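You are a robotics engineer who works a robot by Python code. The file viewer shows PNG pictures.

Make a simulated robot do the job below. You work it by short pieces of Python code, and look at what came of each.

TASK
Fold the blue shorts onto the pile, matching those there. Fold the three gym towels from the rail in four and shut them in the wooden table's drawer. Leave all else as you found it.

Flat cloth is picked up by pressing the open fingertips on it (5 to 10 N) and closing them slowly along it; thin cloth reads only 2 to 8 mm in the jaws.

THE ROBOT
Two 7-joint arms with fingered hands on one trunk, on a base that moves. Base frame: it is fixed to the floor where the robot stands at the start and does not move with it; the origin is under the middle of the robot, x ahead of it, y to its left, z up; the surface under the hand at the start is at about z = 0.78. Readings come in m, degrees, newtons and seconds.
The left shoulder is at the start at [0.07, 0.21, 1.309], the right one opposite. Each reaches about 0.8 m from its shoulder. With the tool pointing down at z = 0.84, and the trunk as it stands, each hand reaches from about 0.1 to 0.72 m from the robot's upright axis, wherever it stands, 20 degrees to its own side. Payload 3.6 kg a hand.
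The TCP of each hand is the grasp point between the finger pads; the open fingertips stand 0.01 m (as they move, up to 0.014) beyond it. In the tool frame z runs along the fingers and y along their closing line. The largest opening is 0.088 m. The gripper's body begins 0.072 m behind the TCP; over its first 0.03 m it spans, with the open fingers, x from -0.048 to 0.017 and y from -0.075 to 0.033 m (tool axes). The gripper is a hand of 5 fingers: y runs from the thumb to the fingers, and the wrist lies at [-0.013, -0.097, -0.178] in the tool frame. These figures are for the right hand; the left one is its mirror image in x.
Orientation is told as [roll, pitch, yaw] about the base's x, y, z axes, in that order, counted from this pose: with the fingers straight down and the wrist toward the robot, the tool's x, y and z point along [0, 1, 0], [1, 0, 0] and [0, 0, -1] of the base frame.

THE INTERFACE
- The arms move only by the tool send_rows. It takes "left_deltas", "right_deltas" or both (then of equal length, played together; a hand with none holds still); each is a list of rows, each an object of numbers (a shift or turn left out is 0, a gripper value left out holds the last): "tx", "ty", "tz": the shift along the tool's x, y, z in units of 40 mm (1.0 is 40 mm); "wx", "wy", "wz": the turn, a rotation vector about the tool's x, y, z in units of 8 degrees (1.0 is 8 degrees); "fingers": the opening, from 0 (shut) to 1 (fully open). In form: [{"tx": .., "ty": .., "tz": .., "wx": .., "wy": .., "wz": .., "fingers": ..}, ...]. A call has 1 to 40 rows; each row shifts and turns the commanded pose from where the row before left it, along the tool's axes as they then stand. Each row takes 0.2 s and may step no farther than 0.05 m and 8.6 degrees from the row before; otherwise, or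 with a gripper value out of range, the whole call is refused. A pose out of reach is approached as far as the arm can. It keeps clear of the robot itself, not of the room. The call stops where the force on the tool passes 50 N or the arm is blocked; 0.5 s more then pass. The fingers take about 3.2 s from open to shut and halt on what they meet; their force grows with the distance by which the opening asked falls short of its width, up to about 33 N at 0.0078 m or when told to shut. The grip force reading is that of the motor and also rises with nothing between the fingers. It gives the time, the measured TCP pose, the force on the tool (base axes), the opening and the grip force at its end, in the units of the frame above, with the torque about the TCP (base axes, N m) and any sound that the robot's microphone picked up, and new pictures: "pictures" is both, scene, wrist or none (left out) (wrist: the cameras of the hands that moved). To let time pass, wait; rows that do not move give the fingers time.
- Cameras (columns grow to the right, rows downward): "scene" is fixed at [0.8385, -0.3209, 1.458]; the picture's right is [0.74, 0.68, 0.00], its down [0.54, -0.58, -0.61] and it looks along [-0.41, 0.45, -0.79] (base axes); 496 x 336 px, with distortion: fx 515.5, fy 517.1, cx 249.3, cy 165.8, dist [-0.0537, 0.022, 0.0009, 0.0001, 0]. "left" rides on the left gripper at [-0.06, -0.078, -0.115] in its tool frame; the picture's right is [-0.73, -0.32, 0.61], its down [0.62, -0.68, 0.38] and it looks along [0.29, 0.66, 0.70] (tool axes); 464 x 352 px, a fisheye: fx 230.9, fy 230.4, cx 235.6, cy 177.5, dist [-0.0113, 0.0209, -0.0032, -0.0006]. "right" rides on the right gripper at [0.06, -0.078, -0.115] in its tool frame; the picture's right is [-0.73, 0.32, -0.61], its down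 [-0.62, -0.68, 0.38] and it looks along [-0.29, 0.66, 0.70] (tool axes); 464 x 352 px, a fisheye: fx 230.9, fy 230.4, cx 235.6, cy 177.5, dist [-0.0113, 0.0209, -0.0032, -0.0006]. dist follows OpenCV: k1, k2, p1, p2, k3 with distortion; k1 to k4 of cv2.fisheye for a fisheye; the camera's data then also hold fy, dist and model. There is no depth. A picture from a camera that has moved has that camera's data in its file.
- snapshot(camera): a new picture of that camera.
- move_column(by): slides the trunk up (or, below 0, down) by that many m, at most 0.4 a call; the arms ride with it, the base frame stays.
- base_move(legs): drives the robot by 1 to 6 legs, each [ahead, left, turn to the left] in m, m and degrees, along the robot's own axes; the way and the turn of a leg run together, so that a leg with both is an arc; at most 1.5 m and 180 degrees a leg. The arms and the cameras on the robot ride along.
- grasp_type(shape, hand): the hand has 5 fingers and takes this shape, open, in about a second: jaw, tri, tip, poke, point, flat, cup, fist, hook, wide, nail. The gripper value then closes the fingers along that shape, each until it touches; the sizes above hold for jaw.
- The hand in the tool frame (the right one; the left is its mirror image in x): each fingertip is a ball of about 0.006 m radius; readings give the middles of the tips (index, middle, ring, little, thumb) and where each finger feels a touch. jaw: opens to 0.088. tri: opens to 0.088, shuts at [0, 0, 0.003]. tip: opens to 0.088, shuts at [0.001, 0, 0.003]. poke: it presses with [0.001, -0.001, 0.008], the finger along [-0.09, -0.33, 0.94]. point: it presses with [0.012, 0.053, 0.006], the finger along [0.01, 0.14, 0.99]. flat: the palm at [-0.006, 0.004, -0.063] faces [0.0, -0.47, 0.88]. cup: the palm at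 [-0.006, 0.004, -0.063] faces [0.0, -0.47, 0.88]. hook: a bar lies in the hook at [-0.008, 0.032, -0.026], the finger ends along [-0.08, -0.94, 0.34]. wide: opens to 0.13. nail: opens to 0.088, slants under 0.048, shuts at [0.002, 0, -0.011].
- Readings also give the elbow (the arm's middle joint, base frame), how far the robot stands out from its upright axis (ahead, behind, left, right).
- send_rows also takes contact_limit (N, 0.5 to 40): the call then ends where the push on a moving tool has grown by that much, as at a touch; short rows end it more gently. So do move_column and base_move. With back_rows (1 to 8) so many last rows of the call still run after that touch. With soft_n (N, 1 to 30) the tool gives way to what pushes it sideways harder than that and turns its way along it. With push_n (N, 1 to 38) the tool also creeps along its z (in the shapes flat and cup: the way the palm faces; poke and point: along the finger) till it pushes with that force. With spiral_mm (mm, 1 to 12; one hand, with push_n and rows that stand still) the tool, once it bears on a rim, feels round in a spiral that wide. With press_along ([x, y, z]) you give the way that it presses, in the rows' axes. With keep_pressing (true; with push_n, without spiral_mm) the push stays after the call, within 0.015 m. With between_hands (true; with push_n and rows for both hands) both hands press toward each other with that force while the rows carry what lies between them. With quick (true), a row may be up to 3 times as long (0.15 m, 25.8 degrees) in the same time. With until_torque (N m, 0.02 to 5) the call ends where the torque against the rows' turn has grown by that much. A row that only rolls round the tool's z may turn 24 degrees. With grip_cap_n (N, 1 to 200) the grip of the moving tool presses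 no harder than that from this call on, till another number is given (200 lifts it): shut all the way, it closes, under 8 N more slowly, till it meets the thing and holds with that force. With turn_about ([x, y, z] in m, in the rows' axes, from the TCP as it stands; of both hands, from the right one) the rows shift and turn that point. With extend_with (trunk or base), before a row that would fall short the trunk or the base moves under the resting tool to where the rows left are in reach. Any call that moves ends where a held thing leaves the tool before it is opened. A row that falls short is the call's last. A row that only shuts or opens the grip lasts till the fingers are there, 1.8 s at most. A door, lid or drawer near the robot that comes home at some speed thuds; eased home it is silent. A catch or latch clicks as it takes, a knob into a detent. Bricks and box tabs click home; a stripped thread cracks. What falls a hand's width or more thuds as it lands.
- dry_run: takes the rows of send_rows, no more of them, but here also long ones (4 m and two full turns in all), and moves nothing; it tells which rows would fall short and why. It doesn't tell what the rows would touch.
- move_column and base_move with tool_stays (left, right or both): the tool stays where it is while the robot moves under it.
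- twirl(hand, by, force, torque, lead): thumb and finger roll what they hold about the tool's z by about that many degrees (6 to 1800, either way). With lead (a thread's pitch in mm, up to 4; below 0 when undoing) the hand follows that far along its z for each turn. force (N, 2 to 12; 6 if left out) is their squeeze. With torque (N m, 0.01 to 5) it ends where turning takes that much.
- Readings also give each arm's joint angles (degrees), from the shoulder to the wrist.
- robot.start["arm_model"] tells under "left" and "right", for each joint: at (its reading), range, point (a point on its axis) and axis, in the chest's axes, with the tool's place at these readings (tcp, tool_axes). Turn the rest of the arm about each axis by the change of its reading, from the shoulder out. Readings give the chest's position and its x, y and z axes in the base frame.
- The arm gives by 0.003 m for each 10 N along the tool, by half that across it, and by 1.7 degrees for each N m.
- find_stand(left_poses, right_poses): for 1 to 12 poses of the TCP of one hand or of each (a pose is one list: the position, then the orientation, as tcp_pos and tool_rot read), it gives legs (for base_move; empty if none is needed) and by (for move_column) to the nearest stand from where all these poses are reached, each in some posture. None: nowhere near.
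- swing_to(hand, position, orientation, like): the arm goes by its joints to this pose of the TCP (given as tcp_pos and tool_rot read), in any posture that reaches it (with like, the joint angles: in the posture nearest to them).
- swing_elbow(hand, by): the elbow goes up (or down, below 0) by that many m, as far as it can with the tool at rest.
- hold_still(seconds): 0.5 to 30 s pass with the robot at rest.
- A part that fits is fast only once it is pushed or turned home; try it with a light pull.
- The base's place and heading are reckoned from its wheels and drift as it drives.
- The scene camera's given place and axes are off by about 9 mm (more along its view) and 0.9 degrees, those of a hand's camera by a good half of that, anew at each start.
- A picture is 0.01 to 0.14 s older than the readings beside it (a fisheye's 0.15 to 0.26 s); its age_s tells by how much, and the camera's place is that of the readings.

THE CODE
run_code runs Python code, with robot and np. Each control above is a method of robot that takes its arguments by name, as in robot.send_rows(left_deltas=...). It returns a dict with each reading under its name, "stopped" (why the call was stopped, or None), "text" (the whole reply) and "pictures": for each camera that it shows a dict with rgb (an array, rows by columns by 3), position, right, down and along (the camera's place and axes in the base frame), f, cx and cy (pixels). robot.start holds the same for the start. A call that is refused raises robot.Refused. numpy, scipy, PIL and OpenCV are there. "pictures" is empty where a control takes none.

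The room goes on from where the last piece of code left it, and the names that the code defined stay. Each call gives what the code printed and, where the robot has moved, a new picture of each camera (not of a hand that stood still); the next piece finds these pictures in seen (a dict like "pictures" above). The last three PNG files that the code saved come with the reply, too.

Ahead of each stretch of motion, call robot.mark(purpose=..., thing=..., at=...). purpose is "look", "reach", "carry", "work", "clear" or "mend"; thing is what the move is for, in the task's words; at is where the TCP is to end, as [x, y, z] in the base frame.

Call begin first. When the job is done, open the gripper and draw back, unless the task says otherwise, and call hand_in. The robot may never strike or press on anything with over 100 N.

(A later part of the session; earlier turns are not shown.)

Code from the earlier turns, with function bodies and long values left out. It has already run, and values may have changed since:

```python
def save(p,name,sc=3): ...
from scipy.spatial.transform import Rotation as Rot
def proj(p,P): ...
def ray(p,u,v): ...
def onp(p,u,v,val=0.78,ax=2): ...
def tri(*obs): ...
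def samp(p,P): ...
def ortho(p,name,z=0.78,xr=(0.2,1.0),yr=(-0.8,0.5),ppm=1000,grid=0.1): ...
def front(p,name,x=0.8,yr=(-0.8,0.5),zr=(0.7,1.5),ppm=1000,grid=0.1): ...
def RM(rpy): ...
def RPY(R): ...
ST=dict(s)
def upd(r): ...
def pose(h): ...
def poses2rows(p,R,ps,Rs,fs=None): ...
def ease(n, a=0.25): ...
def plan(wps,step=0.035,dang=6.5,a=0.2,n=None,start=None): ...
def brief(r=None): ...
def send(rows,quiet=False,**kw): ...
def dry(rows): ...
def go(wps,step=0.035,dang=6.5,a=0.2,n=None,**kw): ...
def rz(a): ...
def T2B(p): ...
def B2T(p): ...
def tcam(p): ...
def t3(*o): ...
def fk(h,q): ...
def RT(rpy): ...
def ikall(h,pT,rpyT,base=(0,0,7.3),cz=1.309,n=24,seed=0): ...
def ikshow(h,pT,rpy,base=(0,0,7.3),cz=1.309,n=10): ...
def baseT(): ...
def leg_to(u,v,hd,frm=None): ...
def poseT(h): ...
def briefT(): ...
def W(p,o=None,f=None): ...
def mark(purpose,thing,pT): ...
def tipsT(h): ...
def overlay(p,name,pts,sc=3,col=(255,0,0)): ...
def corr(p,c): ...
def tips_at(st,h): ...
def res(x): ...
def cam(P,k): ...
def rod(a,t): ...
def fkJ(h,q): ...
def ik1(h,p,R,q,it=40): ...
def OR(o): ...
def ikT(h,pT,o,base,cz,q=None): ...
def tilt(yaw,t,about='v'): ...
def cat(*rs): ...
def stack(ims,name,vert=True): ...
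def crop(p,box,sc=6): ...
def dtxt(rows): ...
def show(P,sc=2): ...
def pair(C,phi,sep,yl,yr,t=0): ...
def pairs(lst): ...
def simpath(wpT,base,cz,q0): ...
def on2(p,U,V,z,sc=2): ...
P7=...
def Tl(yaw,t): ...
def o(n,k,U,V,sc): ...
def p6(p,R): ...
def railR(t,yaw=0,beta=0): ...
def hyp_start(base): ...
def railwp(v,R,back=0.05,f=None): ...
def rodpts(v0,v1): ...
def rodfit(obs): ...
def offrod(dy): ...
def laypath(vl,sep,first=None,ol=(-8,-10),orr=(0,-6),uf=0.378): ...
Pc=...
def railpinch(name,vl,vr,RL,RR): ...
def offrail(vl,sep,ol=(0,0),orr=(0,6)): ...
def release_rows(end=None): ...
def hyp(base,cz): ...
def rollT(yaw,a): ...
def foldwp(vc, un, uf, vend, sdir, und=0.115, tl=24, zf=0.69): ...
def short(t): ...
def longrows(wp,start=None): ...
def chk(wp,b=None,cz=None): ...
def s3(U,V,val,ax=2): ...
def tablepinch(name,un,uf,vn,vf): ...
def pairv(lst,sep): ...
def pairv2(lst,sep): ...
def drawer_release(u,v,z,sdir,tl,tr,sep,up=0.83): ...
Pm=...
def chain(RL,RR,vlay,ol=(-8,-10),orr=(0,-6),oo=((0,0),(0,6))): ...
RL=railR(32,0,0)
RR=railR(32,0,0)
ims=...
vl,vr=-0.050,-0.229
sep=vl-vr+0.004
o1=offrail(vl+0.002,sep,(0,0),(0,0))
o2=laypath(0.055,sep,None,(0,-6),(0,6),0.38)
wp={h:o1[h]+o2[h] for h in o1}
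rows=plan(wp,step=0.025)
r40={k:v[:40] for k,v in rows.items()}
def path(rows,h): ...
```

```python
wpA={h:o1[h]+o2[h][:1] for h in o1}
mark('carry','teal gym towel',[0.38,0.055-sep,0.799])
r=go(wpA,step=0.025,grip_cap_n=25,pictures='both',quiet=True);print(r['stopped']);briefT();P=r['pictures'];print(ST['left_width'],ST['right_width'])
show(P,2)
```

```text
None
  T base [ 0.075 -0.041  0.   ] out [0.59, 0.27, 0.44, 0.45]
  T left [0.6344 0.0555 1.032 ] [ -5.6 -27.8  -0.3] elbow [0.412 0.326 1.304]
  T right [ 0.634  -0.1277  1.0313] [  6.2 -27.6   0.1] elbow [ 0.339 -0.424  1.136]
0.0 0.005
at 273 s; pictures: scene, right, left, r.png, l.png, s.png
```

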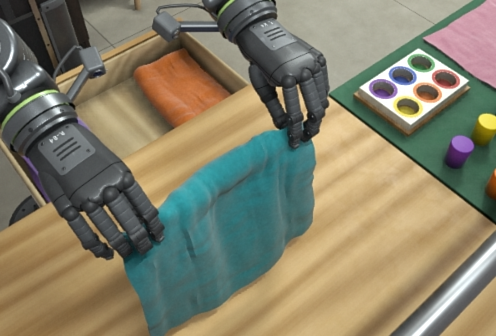

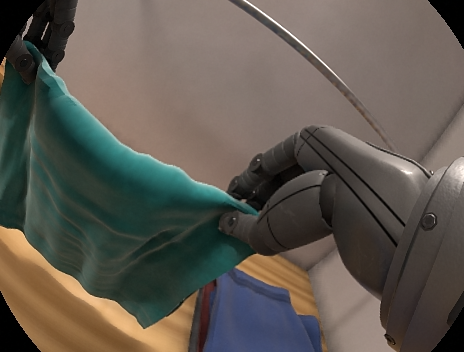

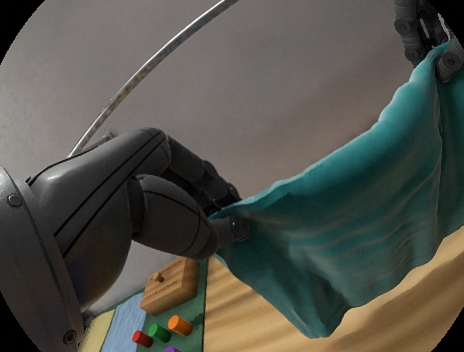

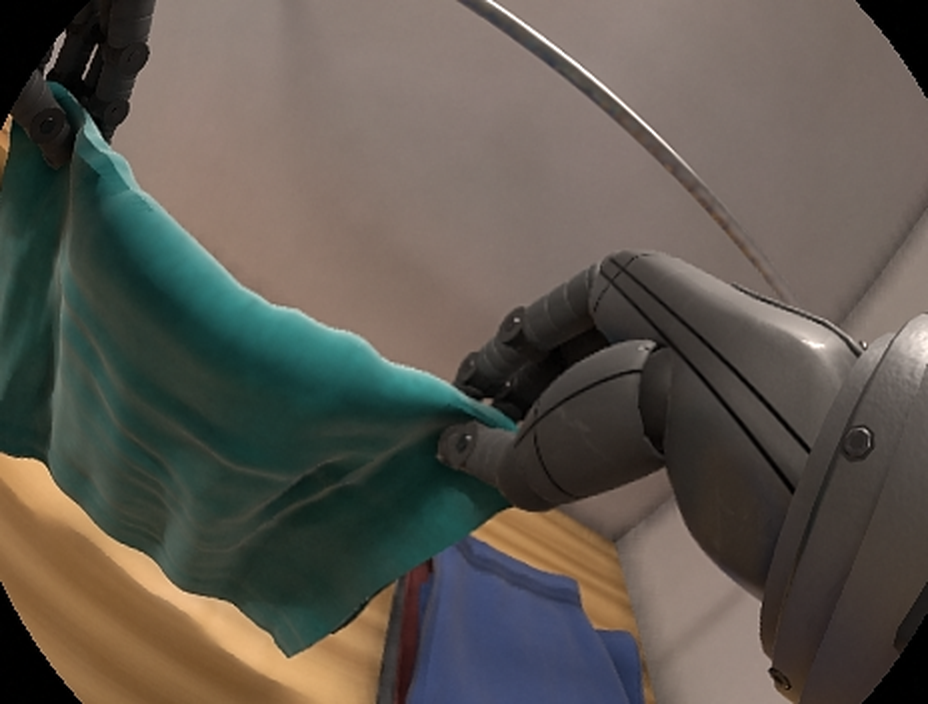

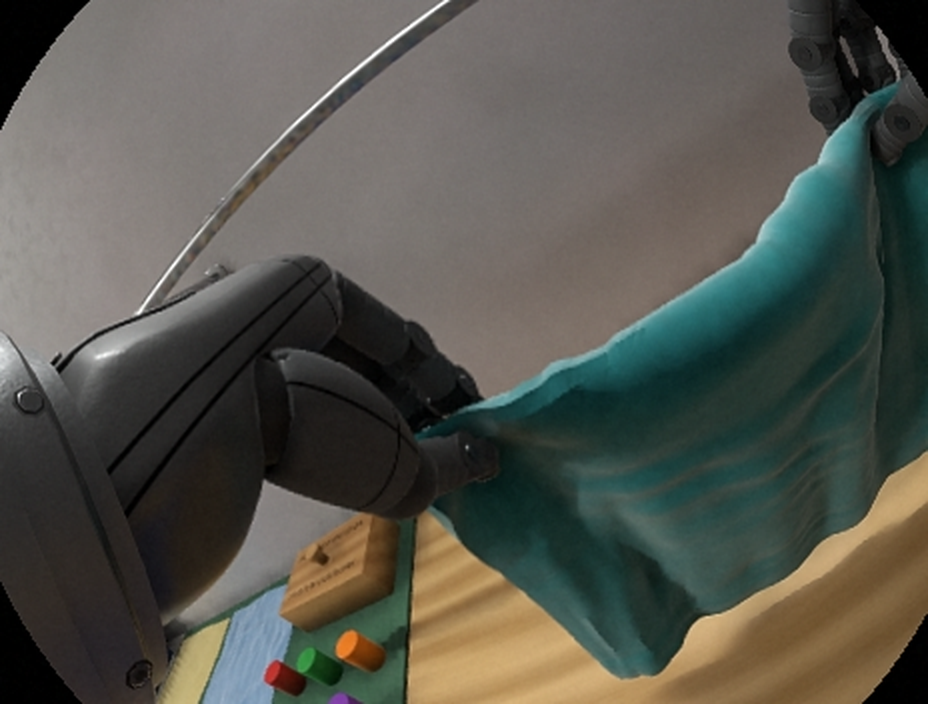

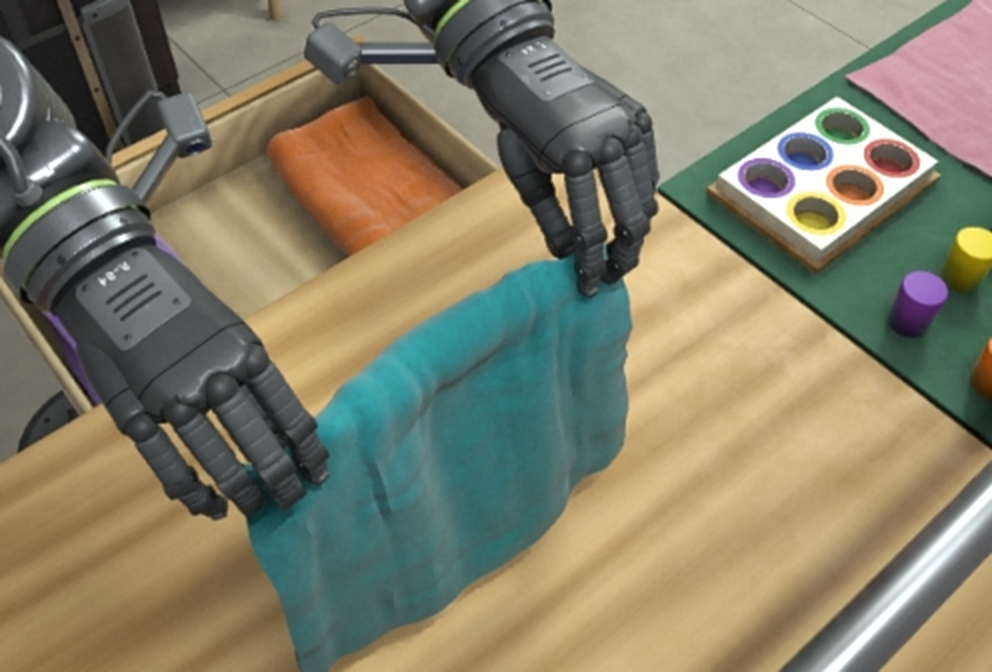

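```python
wpB={h:o2[h][1:] for h in o2}
rows=plan(wpB,step=0.022);t=dtxt(rows);print(t)
if 'every row' in t:
    r=send(rows,pictures='both',quiet=True);print(r['stopped']);briefT();P=r['pictures']
    save(P['scene'],'s.png',2)
    ortho(cam(P,'scene'),'o1.png',z=0.787,xr=(0.3,0.68),yr=(-0.22,0.14),ppm=2000,grid=0.05)
```

```text
every row is in reach
None
  T base [ 0.075 -0.041  0.   ] out [0.33, 0.27, 0.43, 0.43]
  T left [0.3792 0.0539 0.7988] [ -6.2 -37.8   0.3] elbow [0.167 0.325 1.043]
  T right [ 0.3805 -0.1277  0.7987] [  6.  -38.   -0.3] elbow [ 0.139 -0.398  1.036]
at 279 s; pictures: scene, right, left, s.png, o1.png
```

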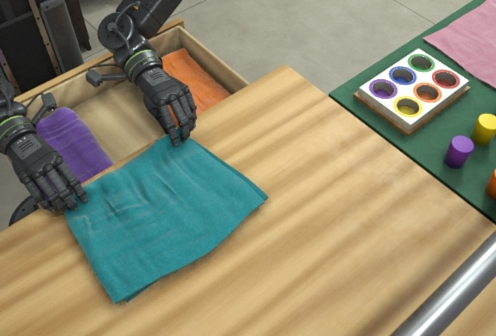

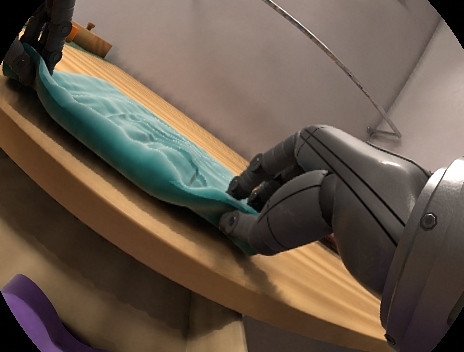

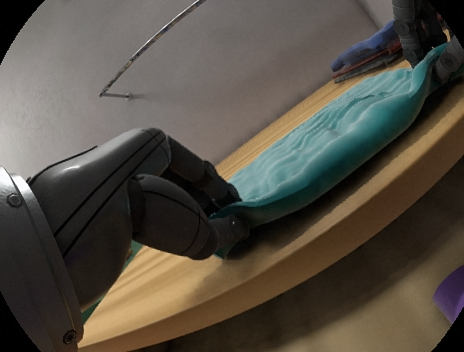

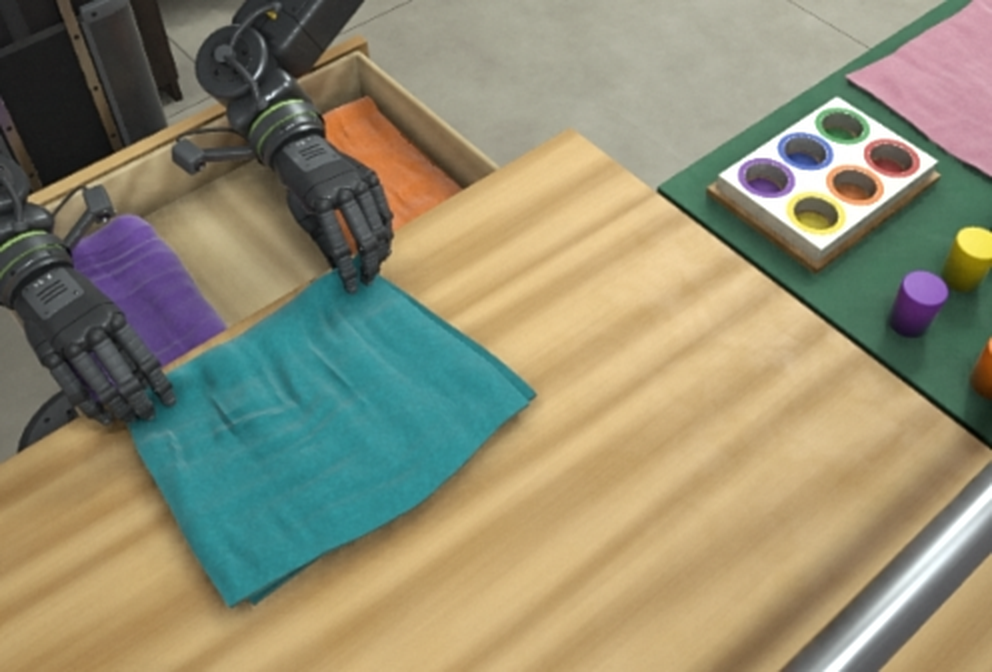

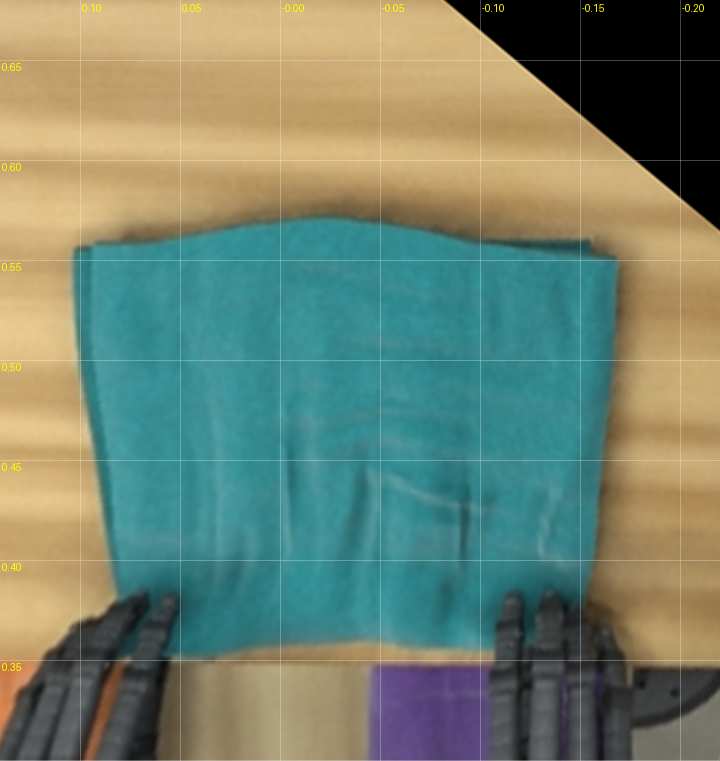

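```python
rows=release_rows();t=dtxt(rows);print(t)
if 'every row' in t:
    mark('clear','teal gym towel',[0.36,-0.128,0.869])
    r=send(rows,pictures='both',quiet=True);print(r['stopped']);briefT();P=r['pictures']
    save(P['scene'],'s.png',2)
    ortho(cam(P,'scene'),'o1.png',z=0.787,xr=(0.3,0.68),yr=(-0.22,0.14),ppm=2000,grid=0.05)
```

```text
every row is in reach
None
  T base [ 0.075 -0.041  0.   ] out [0.32, 0.27, 0.46, 0.45]
  T left [0.3586 0.054  0.868 ] [ -6.2 -37.7   0.3] elbow [0.101 0.346 1.059]
  T right [ 0.3603 -0.1278  0.8682] [  5.9 -37.9  -0.3] elbow [ 0.098 -0.42   1.053]
at 281 s; pictures: scene, right, left, s.png, o1.png
```

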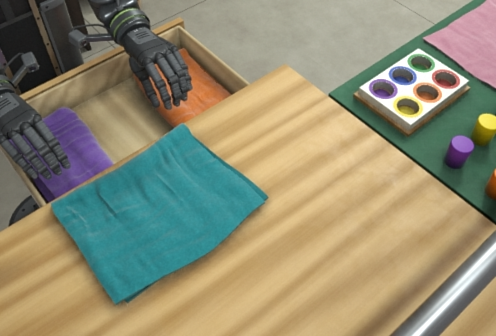

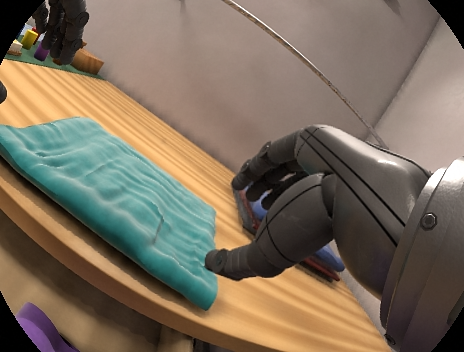

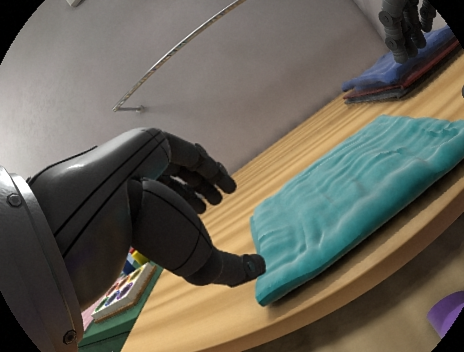

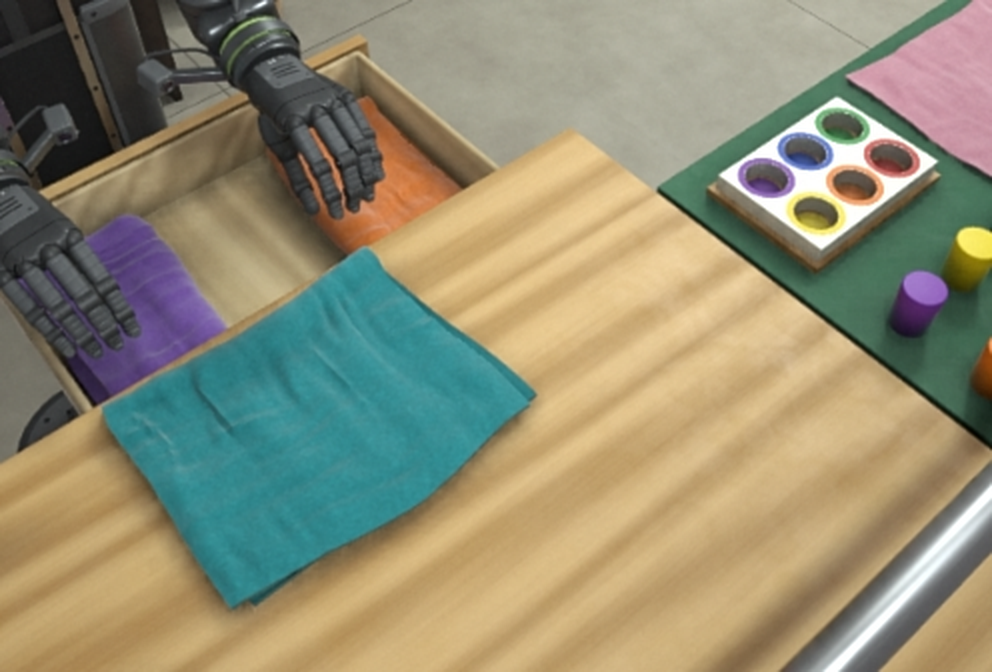

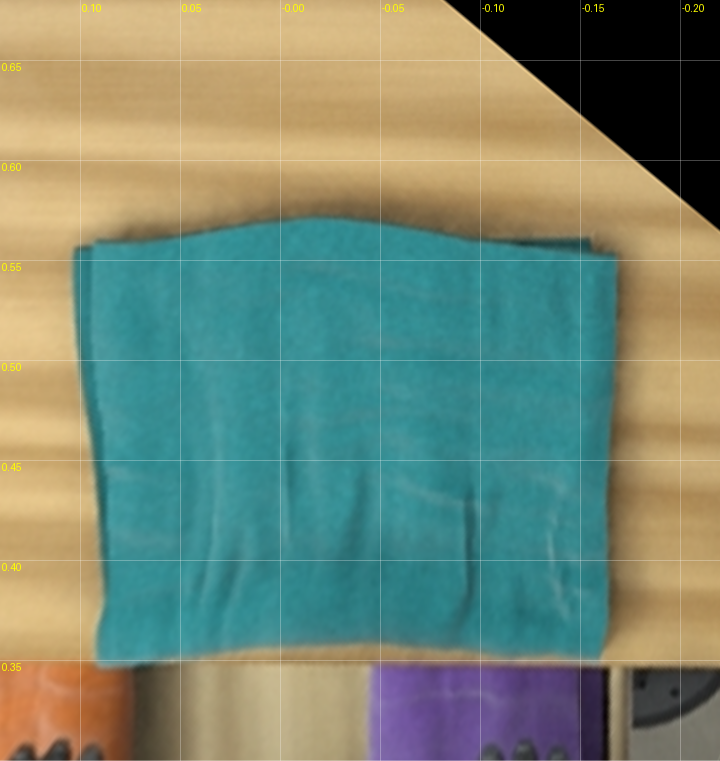

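```python
stack([crop(Pm['left'],(0,0,464,352),2),crop(Pm['right'],(0,0,464,352),2)],'a.png',False)
save(Pm['scene'],'b.png',2)
un,uf,vn,vf=0.392,0.532,-0.044,-0.040
def chain2():
    pre={'left':[W([0.33,0.06,0.90],railR(20,-40,0)),W([un,vn,0.84],RM([0,0,-90])),W([un,vn,0.79],RM([0,0,-90]))],
         'right':[W([0.42,-0.12,0.90],railR(20,40,0)),W([uf,vf,0.84],RM([0,0,90])),W([uf,vf,0.79],RM([0,0,90]))]}
    c=pairv2([(un,-0.042,0.90,0,0),(0.25,-0.035,0.90,-12,-18),(0.135,-0.025,0.84,-24,-30),(0.134,0.0,0.77,-24,-36),(0.134,0.07,0.712,-24,-36),(0.14,0.11,0.85,-10,-14)],0.14)
    return {h:pre[h]+c[h] for h in pre}
for b in [(-0.06,0.022,4),(-0.06,0.0,4),(-0.06,-0.02,4),(-0.06,-0.04,0),(-0.06,0.0,0),(-0.06,0.04,4),(-0.04,0.02,4)]:
    for cz in (1.238,1.27,1.307):
        print(b,cz,chk(chain2(),b,cz)[:170])
```

```text
(-0.06, 0.022, 4) 1.238 ok
(-0.06, 0.022, 4) 1.27 ok
(-0.06, 0.022, 4) 1.307 right: row 3 (row 3: joint 3 at its end (1 is at the shoulder); short by 0.035 m and 0.0 degrees
(-0.06, 0.0, 4) 1.238 ok
(-0.06, 0.0, 4) 1.27 ok
(-0.06, 0.0, 4) 1.307 right: row 3 (row 3: the arm is stretched; short by 0.038 m and 0.0 degrees
(-0.06, -0.02, 4) 1.238 ok
(-0.06, -0.02, 4) 1.27 right: row 3 (row 3: the arm is stretched; short by 0.006 m and 0.0 degrees
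(-0.06, -0.02, 4) 1.307 right: row 3, 4 (row 3: joint 3 at its end (1 is at the shoulder); short by 0.043 m and 0.0 degrees
(-0.06, -0.04, 0) 1.238 right: row 3 (row 3: the arm is stretched; short by 0.011 m and 0.0 degrees
(-0.06, -0.04, 0) 1.27 right: row 3, 4 (row 3: the arm is stretched; short by 0.042 m and 0.0 degrees
(-0.06, -0.04, 0) 1.307 right: row 2, 3, 4, 8 (row 2: the arm is stretched; short by 0.008 m and 3.0 degrees
(-0.06, 0.0, 0) 1.238 ok
(-0.06, 0.0, 0) 1.27 right: row 3 (row 3: the arm is stretched; short by 0.028 m and 0.0 degrees
(-0.06, 0.0, 0) 1.307 right: row 2, 3, 4 (row 2: joint 3 at its end (1 is at the shoulder); short by 0.006 m and 2.0 degrees
(-0.06, 0.04, 4) 1.238 ok
(-0.06, 0.04, 4) 1.27 ok
(-0.06, 0.04, 4) 1.307 right: row 3 (row 3: the arm is stretched; short by 0.031 m and 0.0 degrees
(-0.04, 0.02, 4) 1.238 ok
(-0.04, 0.02, 4) 1.27 ok
(-0.04, 0.02, 4) 1.307 ok
at 281 s; pictures: scene, a.png, b.png
```

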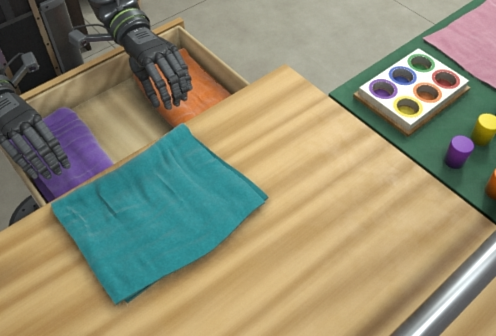

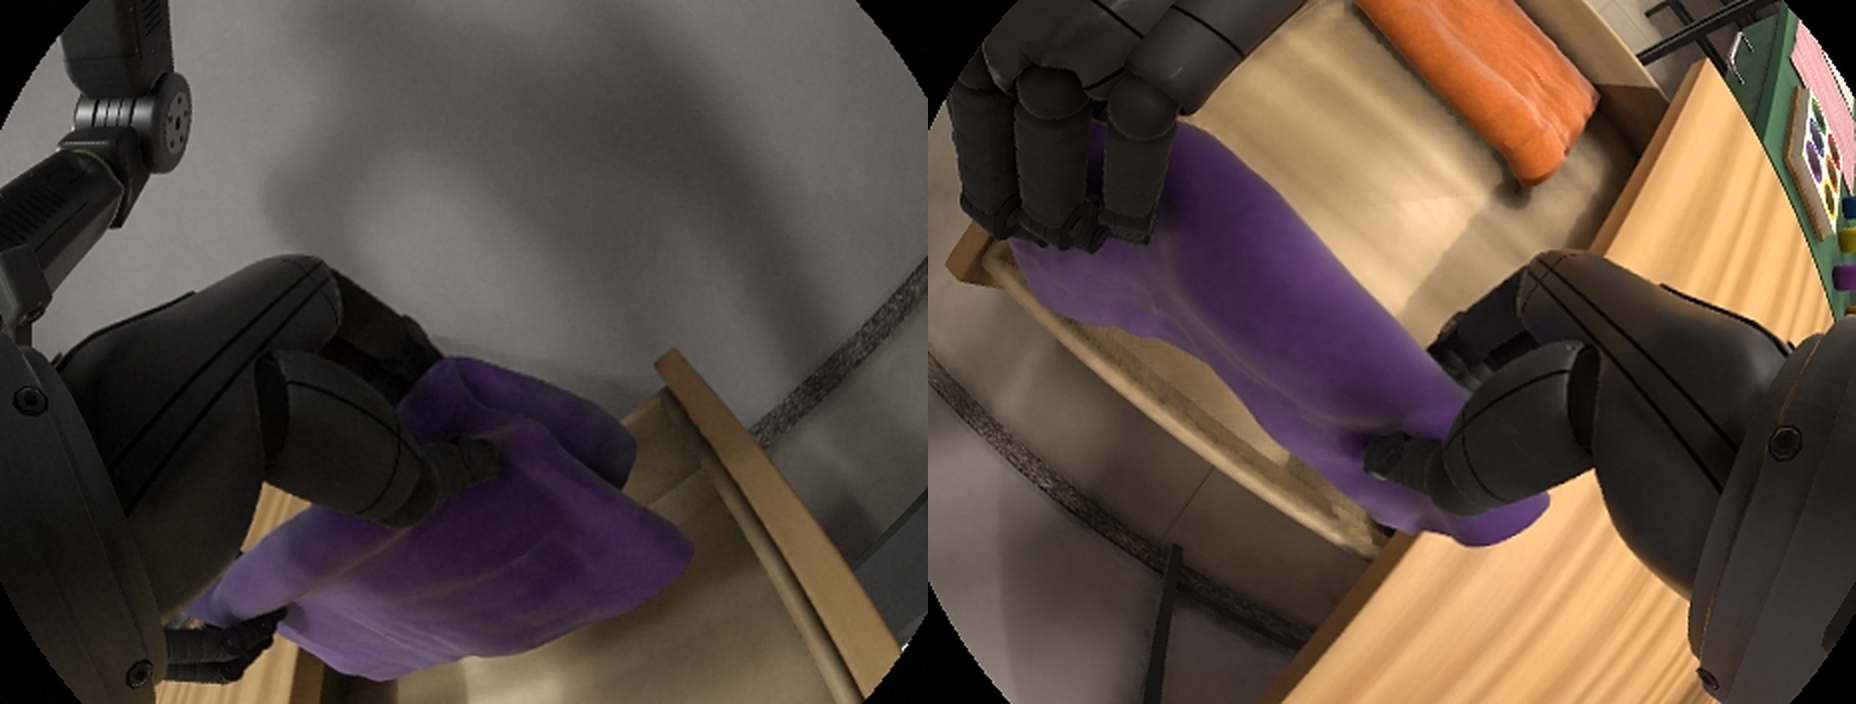

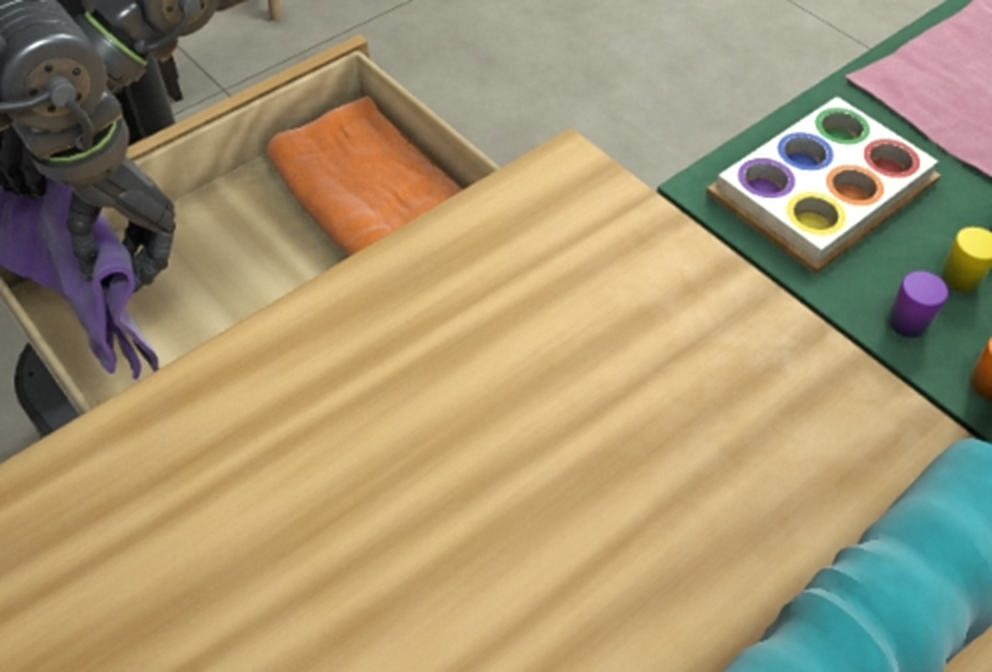

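```python
mark('reach','teal gym towel',[uf,vf,0.84])
r=upd(robot.base_move(legs=[leg_to(-0.058,0.022,4)]));print(r['stopped']);briefT()
k=0.68
wp={'left':[W([0.31,0.07,0.90],railR(20,-42,0),1),W([un,vn,0.909],RM([0,0,-90]),1)],
    'right':[W([0.40,-0.10,0.90],railR(20,45,0),k),W([uf,vf,0.909],RM([0,0,90]),k)]}
rows=plan(wp);t=dtxt(rows);print(t,len(rows['left_deltas']))
print(np.c_[path(rows,'left'),path(rows,'right')].round(3))
```

```text
None
  T base [-0.057  0.022  4.1  ] out [0.32, 0.27, 0.46, 0.45]
  T left [0.2165 0.1371 0.8684] [ -6.3 -37.9   4.4] elbow [-0.06   0.409  1.059]
  T right [ 0.2307 -0.0434  0.8689] [  5.9 -38.    3.8] elbow [-0.008 -0.354  1.053]
every row is in reach 19
[[ 0.22   0.135  0.87   0.238 -0.047  0.87 ]
 [ 0.227  0.132  0.873  0.251 -0.055  0.873]
 [ 0.237  0.126  0.877  0.27  -0.065  0.877]
 [ 0.25   0.119  0.882  0.293 -0.076  0.882]
 [ 0.262  0.11   0.887  0.315 -0.085  0.887]
 [ 0.274  0.102  0.891  0.337 -0.093  0.891]
 [ 0.286  0.092  0.894  0.357 -0.098  0.894]
 [ 0.297  0.083  0.897  0.377 -0.101  0.897]
 [ 0.308  0.072  0.9    0.396 -0.1    0.9  ]
 [ 0.318  0.062  0.901  0.414 -0.098  0.901]
 [ 0.329  0.05   0.903  0.431 -0.095  0.903]
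 [ 0.339  0.038  0.904  0.448 -0.091  0.904]
 [ 0.349  0.025  0.906  0.465 -0.086  0.906]
 [ 0.359  0.011  0.907  0.481 -0.079  0.907]
 [ 0.368 -0.003  0.908  0.496 -0.071  0.908]
 [ 0.377 -0.018  0.909  0.51  -0.061  0.909]
 [ 0.385 -0.031  0.909  0.521 -0.051  0.909]
 [ 0.39  -0.039  0.909  0.528 -0.044  0.909]
 [ 0.392 -0.044  0.909  0.532 -0.04   0.909]]
at 283 s; pictures: scene, right, left
```

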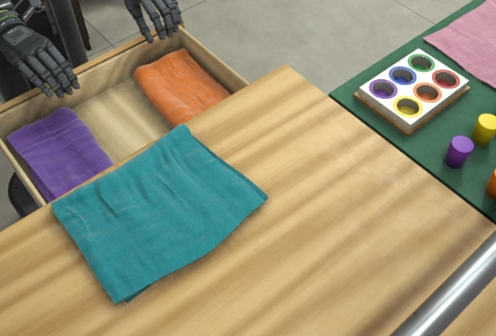

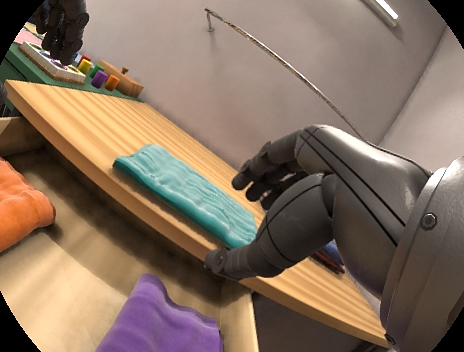

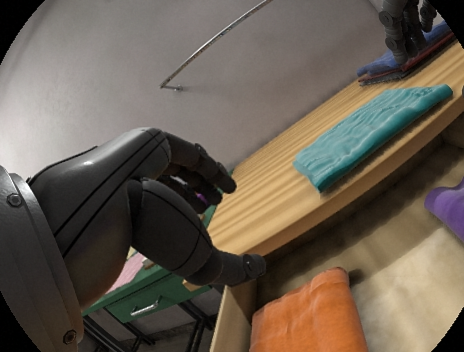

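```python
r=send(rows,quiet=True);print(r['stopped'])
if not r['stopped']:
    r=upd(robot.move_column(by=-0.069));print(r['stopped']);briefT();print(ST['chest position'])
    P={k:robot.snapshot(camera=k)['pictures'][k] for k in ('scene','left','right')}
    ims=[ortho(cam(P,k),None,z=0.787,xr=(0.32,0.62),yr=(-0.2,0.13),ppm=1600,grid=0.05) for k in ('left','right','scene')]
    stack(ims,'o1.png',False)
    print(tipsT('left') if True else '');print(tipsT('right'))
```

```text
None
None
  T base [-0.057  0.022  4.1  ] out [0.64, 0.27, 0.32, 0.38]
  T left [ 0.3931 -0.0447  0.8401] [ -0.1  -0.1 -89.8] elbow [0.272 0.298 1.113]
  T right [ 0.5332 -0.0407  0.8397] [-0.  -0.1 89.9] elbow [ 0.301 -0.269  1.12 ]
[-0.0487, 0.0267, 1.2378]
[[ 0.38844209 -0.09503536  0.83929617]
 [ 0.40193415 -0.09419336  0.83637122]
 [ 0.4164396  -0.09393649  0.83994555]
 [ 0.43076261 -0.09225773  0.85641775]
 [ 0.39329176  0.00528184  0.83901204]]
[[ 0.52807442  0.00723289  0.8374836 ]
 [ 0.54147894  0.0098095   0.83748814]
 [ 0.55597926  0.0099807   0.83948849]
 [ 0.56917064  0.0050308   0.85487991]
 [ 0.5328018  -0.09167693  0.83821099]]
at 290 s; pictures: scene, right, left, o1.png
```

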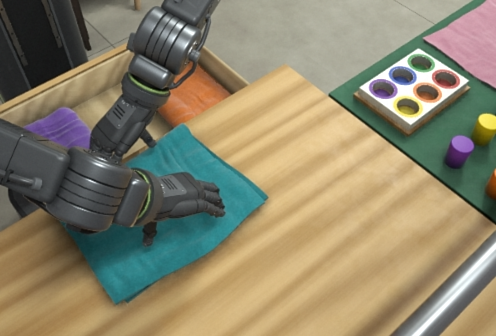

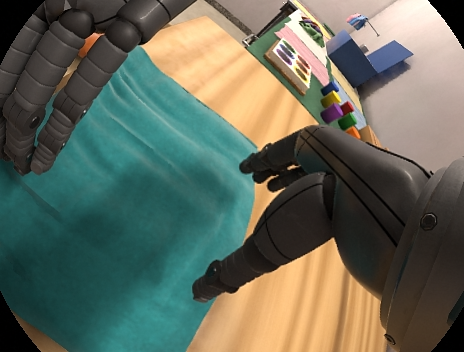

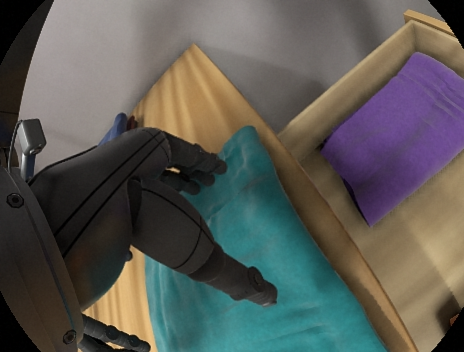

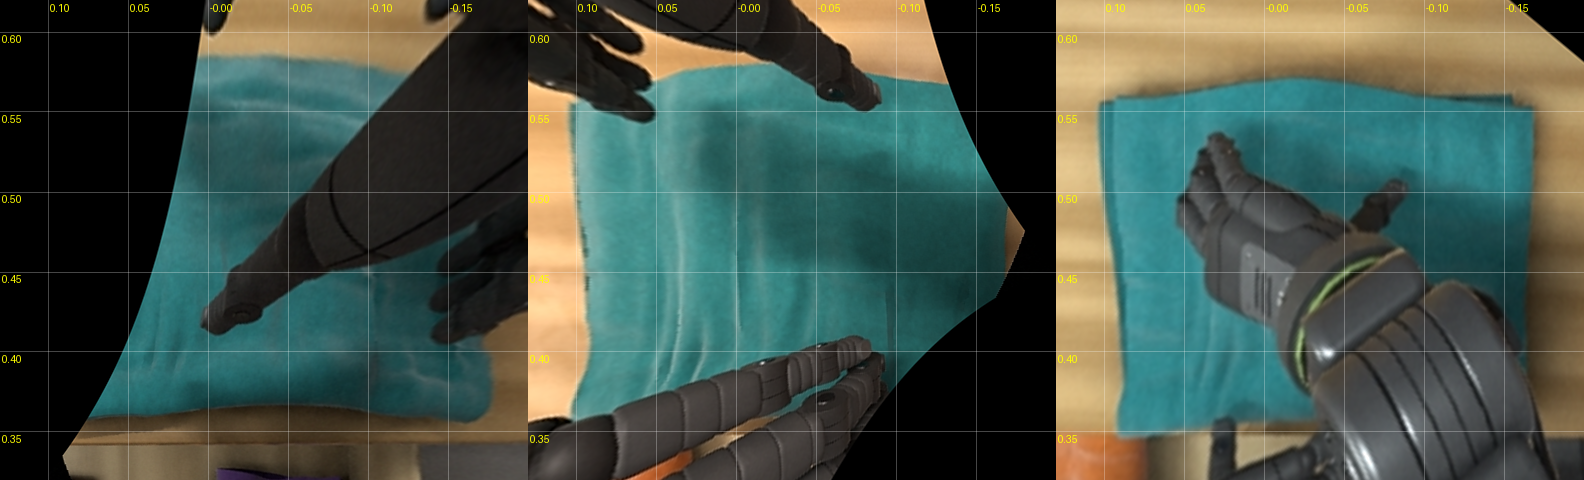

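```python
r=tablepinch('teal gym towel',un,uf,vn,vf);print(r['stopped'],ST['left_width'],ST['right_width'])
```

```text
every row is in reach
  T base [-0.057  0.022  4.1  ] out [0.64, 0.27, 0.31, 0.36]
  T left [ 0.3921 -0.0428  0.7997] [  0.1   0.3 -90.3] elbow [0.264 0.287 1.09 ]
  T right [ 0.5315 -0.0394  0.8001] [-0.  -0.1 89.9] elbow [ 0.297 -0.245  1.098]
t 300.2 stopped: None base [-0.0535, 0.0287, -3.2] chest z 1.2381
  left [0.3824, -0.0935, 0.7937] [0.2, -0.2, -97.6] F [-1.7, -0.5, 9.7] w 0.0116 gf 25.1 J [60.4, 10.8, -97.5, 72.4, 90.1, -38.4, -42.0] el [0.294, 0.249, 1.083]
  right [0.5232, -0.1054, 0.7937] [-0.1, -0.5, 82.5] F [2.5, 1.0, 9.9] w 0.0119 gf 24.8 J [60.5, 18.7, -83.5, 40.8, 114.5, -54.8, -82.6] el [0.263, -0.271, 1.093]
  | left_mean force: [0.29, -0.49, 7.98]
  | right_mean force: [0.07, 0.4, 7.95]
  | left joints allow a turn about the tool's z of: [50.0, -10.0]
  | right joints allow a turn about the tool's z of: [30.0, -10.0]
  T base [-0.057  0.022  4.1  ] out [0.64, 0.27, 0.31, 0.35]
  T left [ 0.3912 -0.0442  0.7937] [  0.2  -0.2 -90.3] elbow [0.26  0.284 1.083]
  T right [ 0.5324 -0.0381  0.7937] [-0.1 -0.5 89.8] elbow [ 0.295 -0.235  1.093]
None 0.0116 0.0119
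at 300 s; pictures: scene, right, left, r.png, l.png, s.png
```

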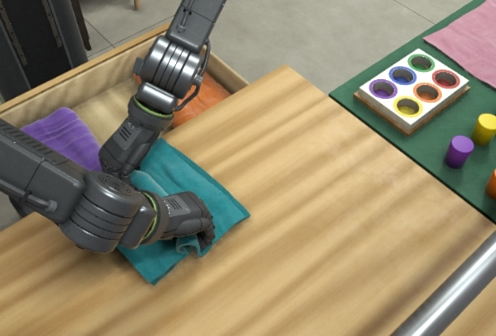

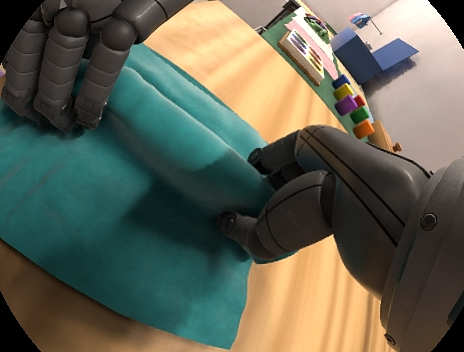

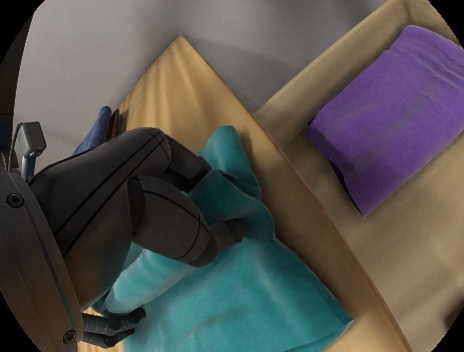

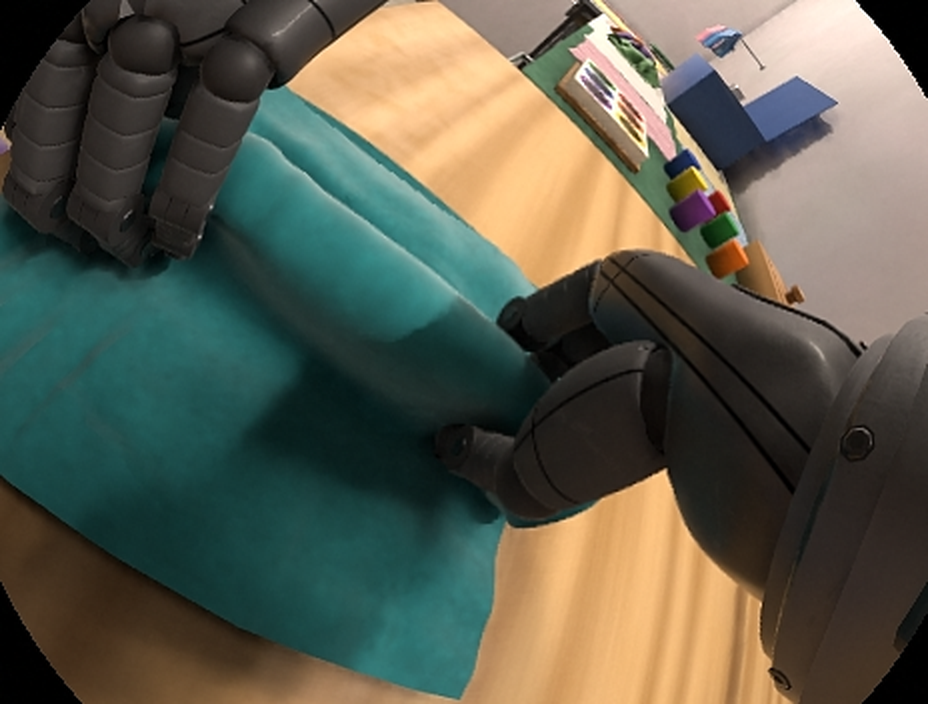

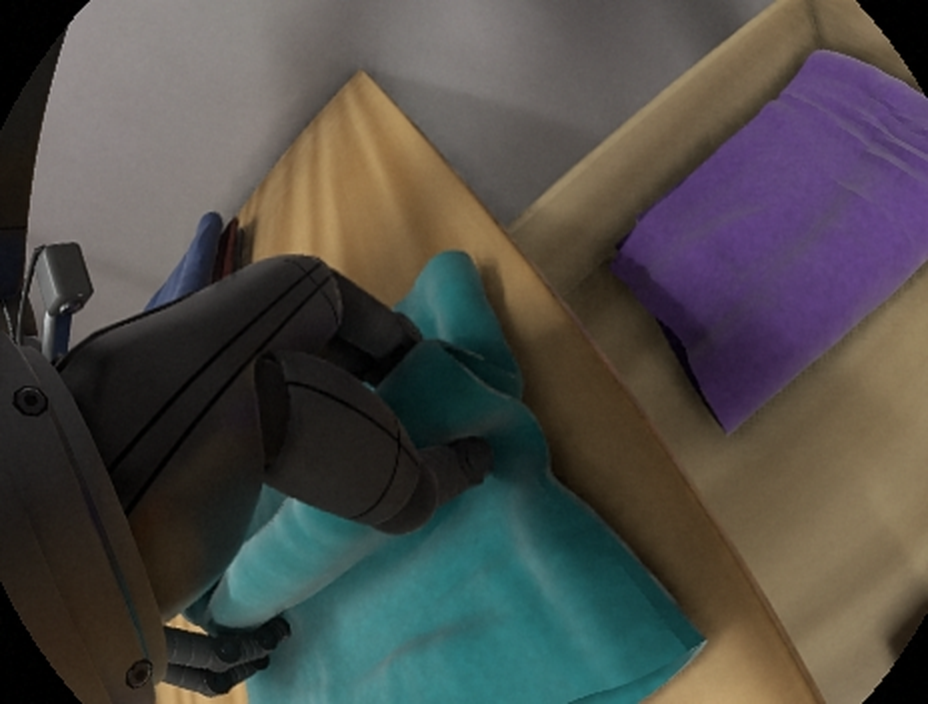

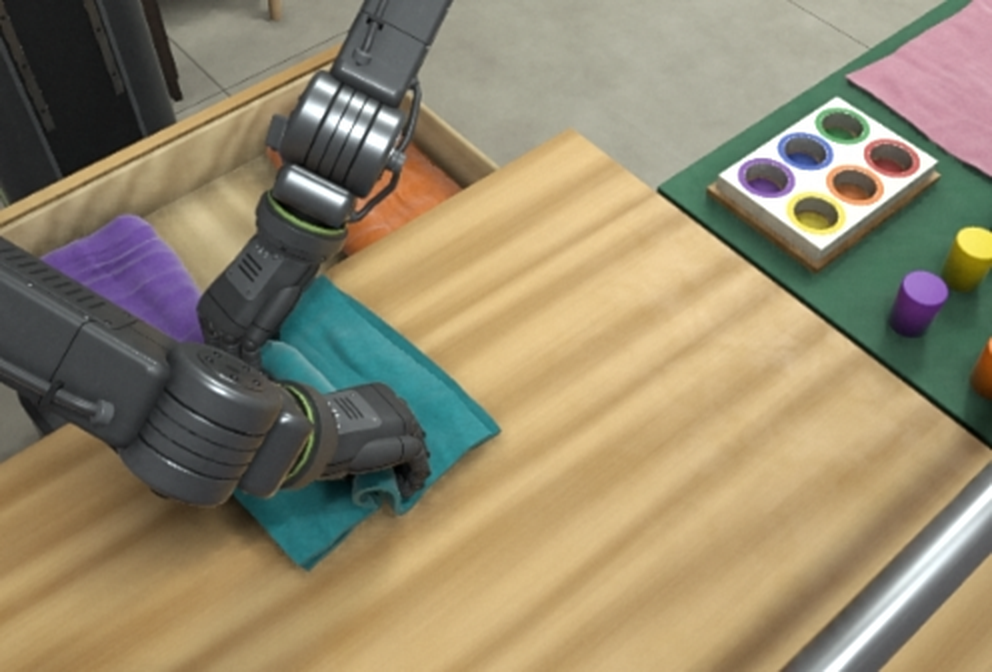

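```python
wp=pairv2([(0.388,-0.042,0.86,0,0),(0.35,-0.04,0.905,-4,-6),(0.19,-0.028,0.90,-18,-26),(0.137,-0.022,0.84,-24,-34)],0.14)
rows=plan(wp,step=0.025);t=dtxt(rows);print(t,len(rows['left_deltas']))
if 'every row' in t:
    mark('carry','teal gym towel',[0.275,0.065,0.713])
    r=send(rows,pictures='both',quiet=True);print(r['stopped']);briefT();P=r['pictures'];print(ST['left_width'],ST['right_width']);show(P,2)
```

```text
every row is in reach 18
None
  T base [-0.057  0.022  4.1  ] out [0.42, 0.27, 0.45, 0.39]
  T left [ 0.1381 -0.0223  0.8369] [ -0.2 -23.7 -89.9] elbow [0.131 0.421 1.032]
  T right [ 0.2759 -0.0252  0.8359] [ 0.2 34.4 90.4] elbow [ 0.309 -0.275  1.15 ]
0.005 0.005
at 305 s; pictures: scene, right, left, r.png, l.png, s.png
```

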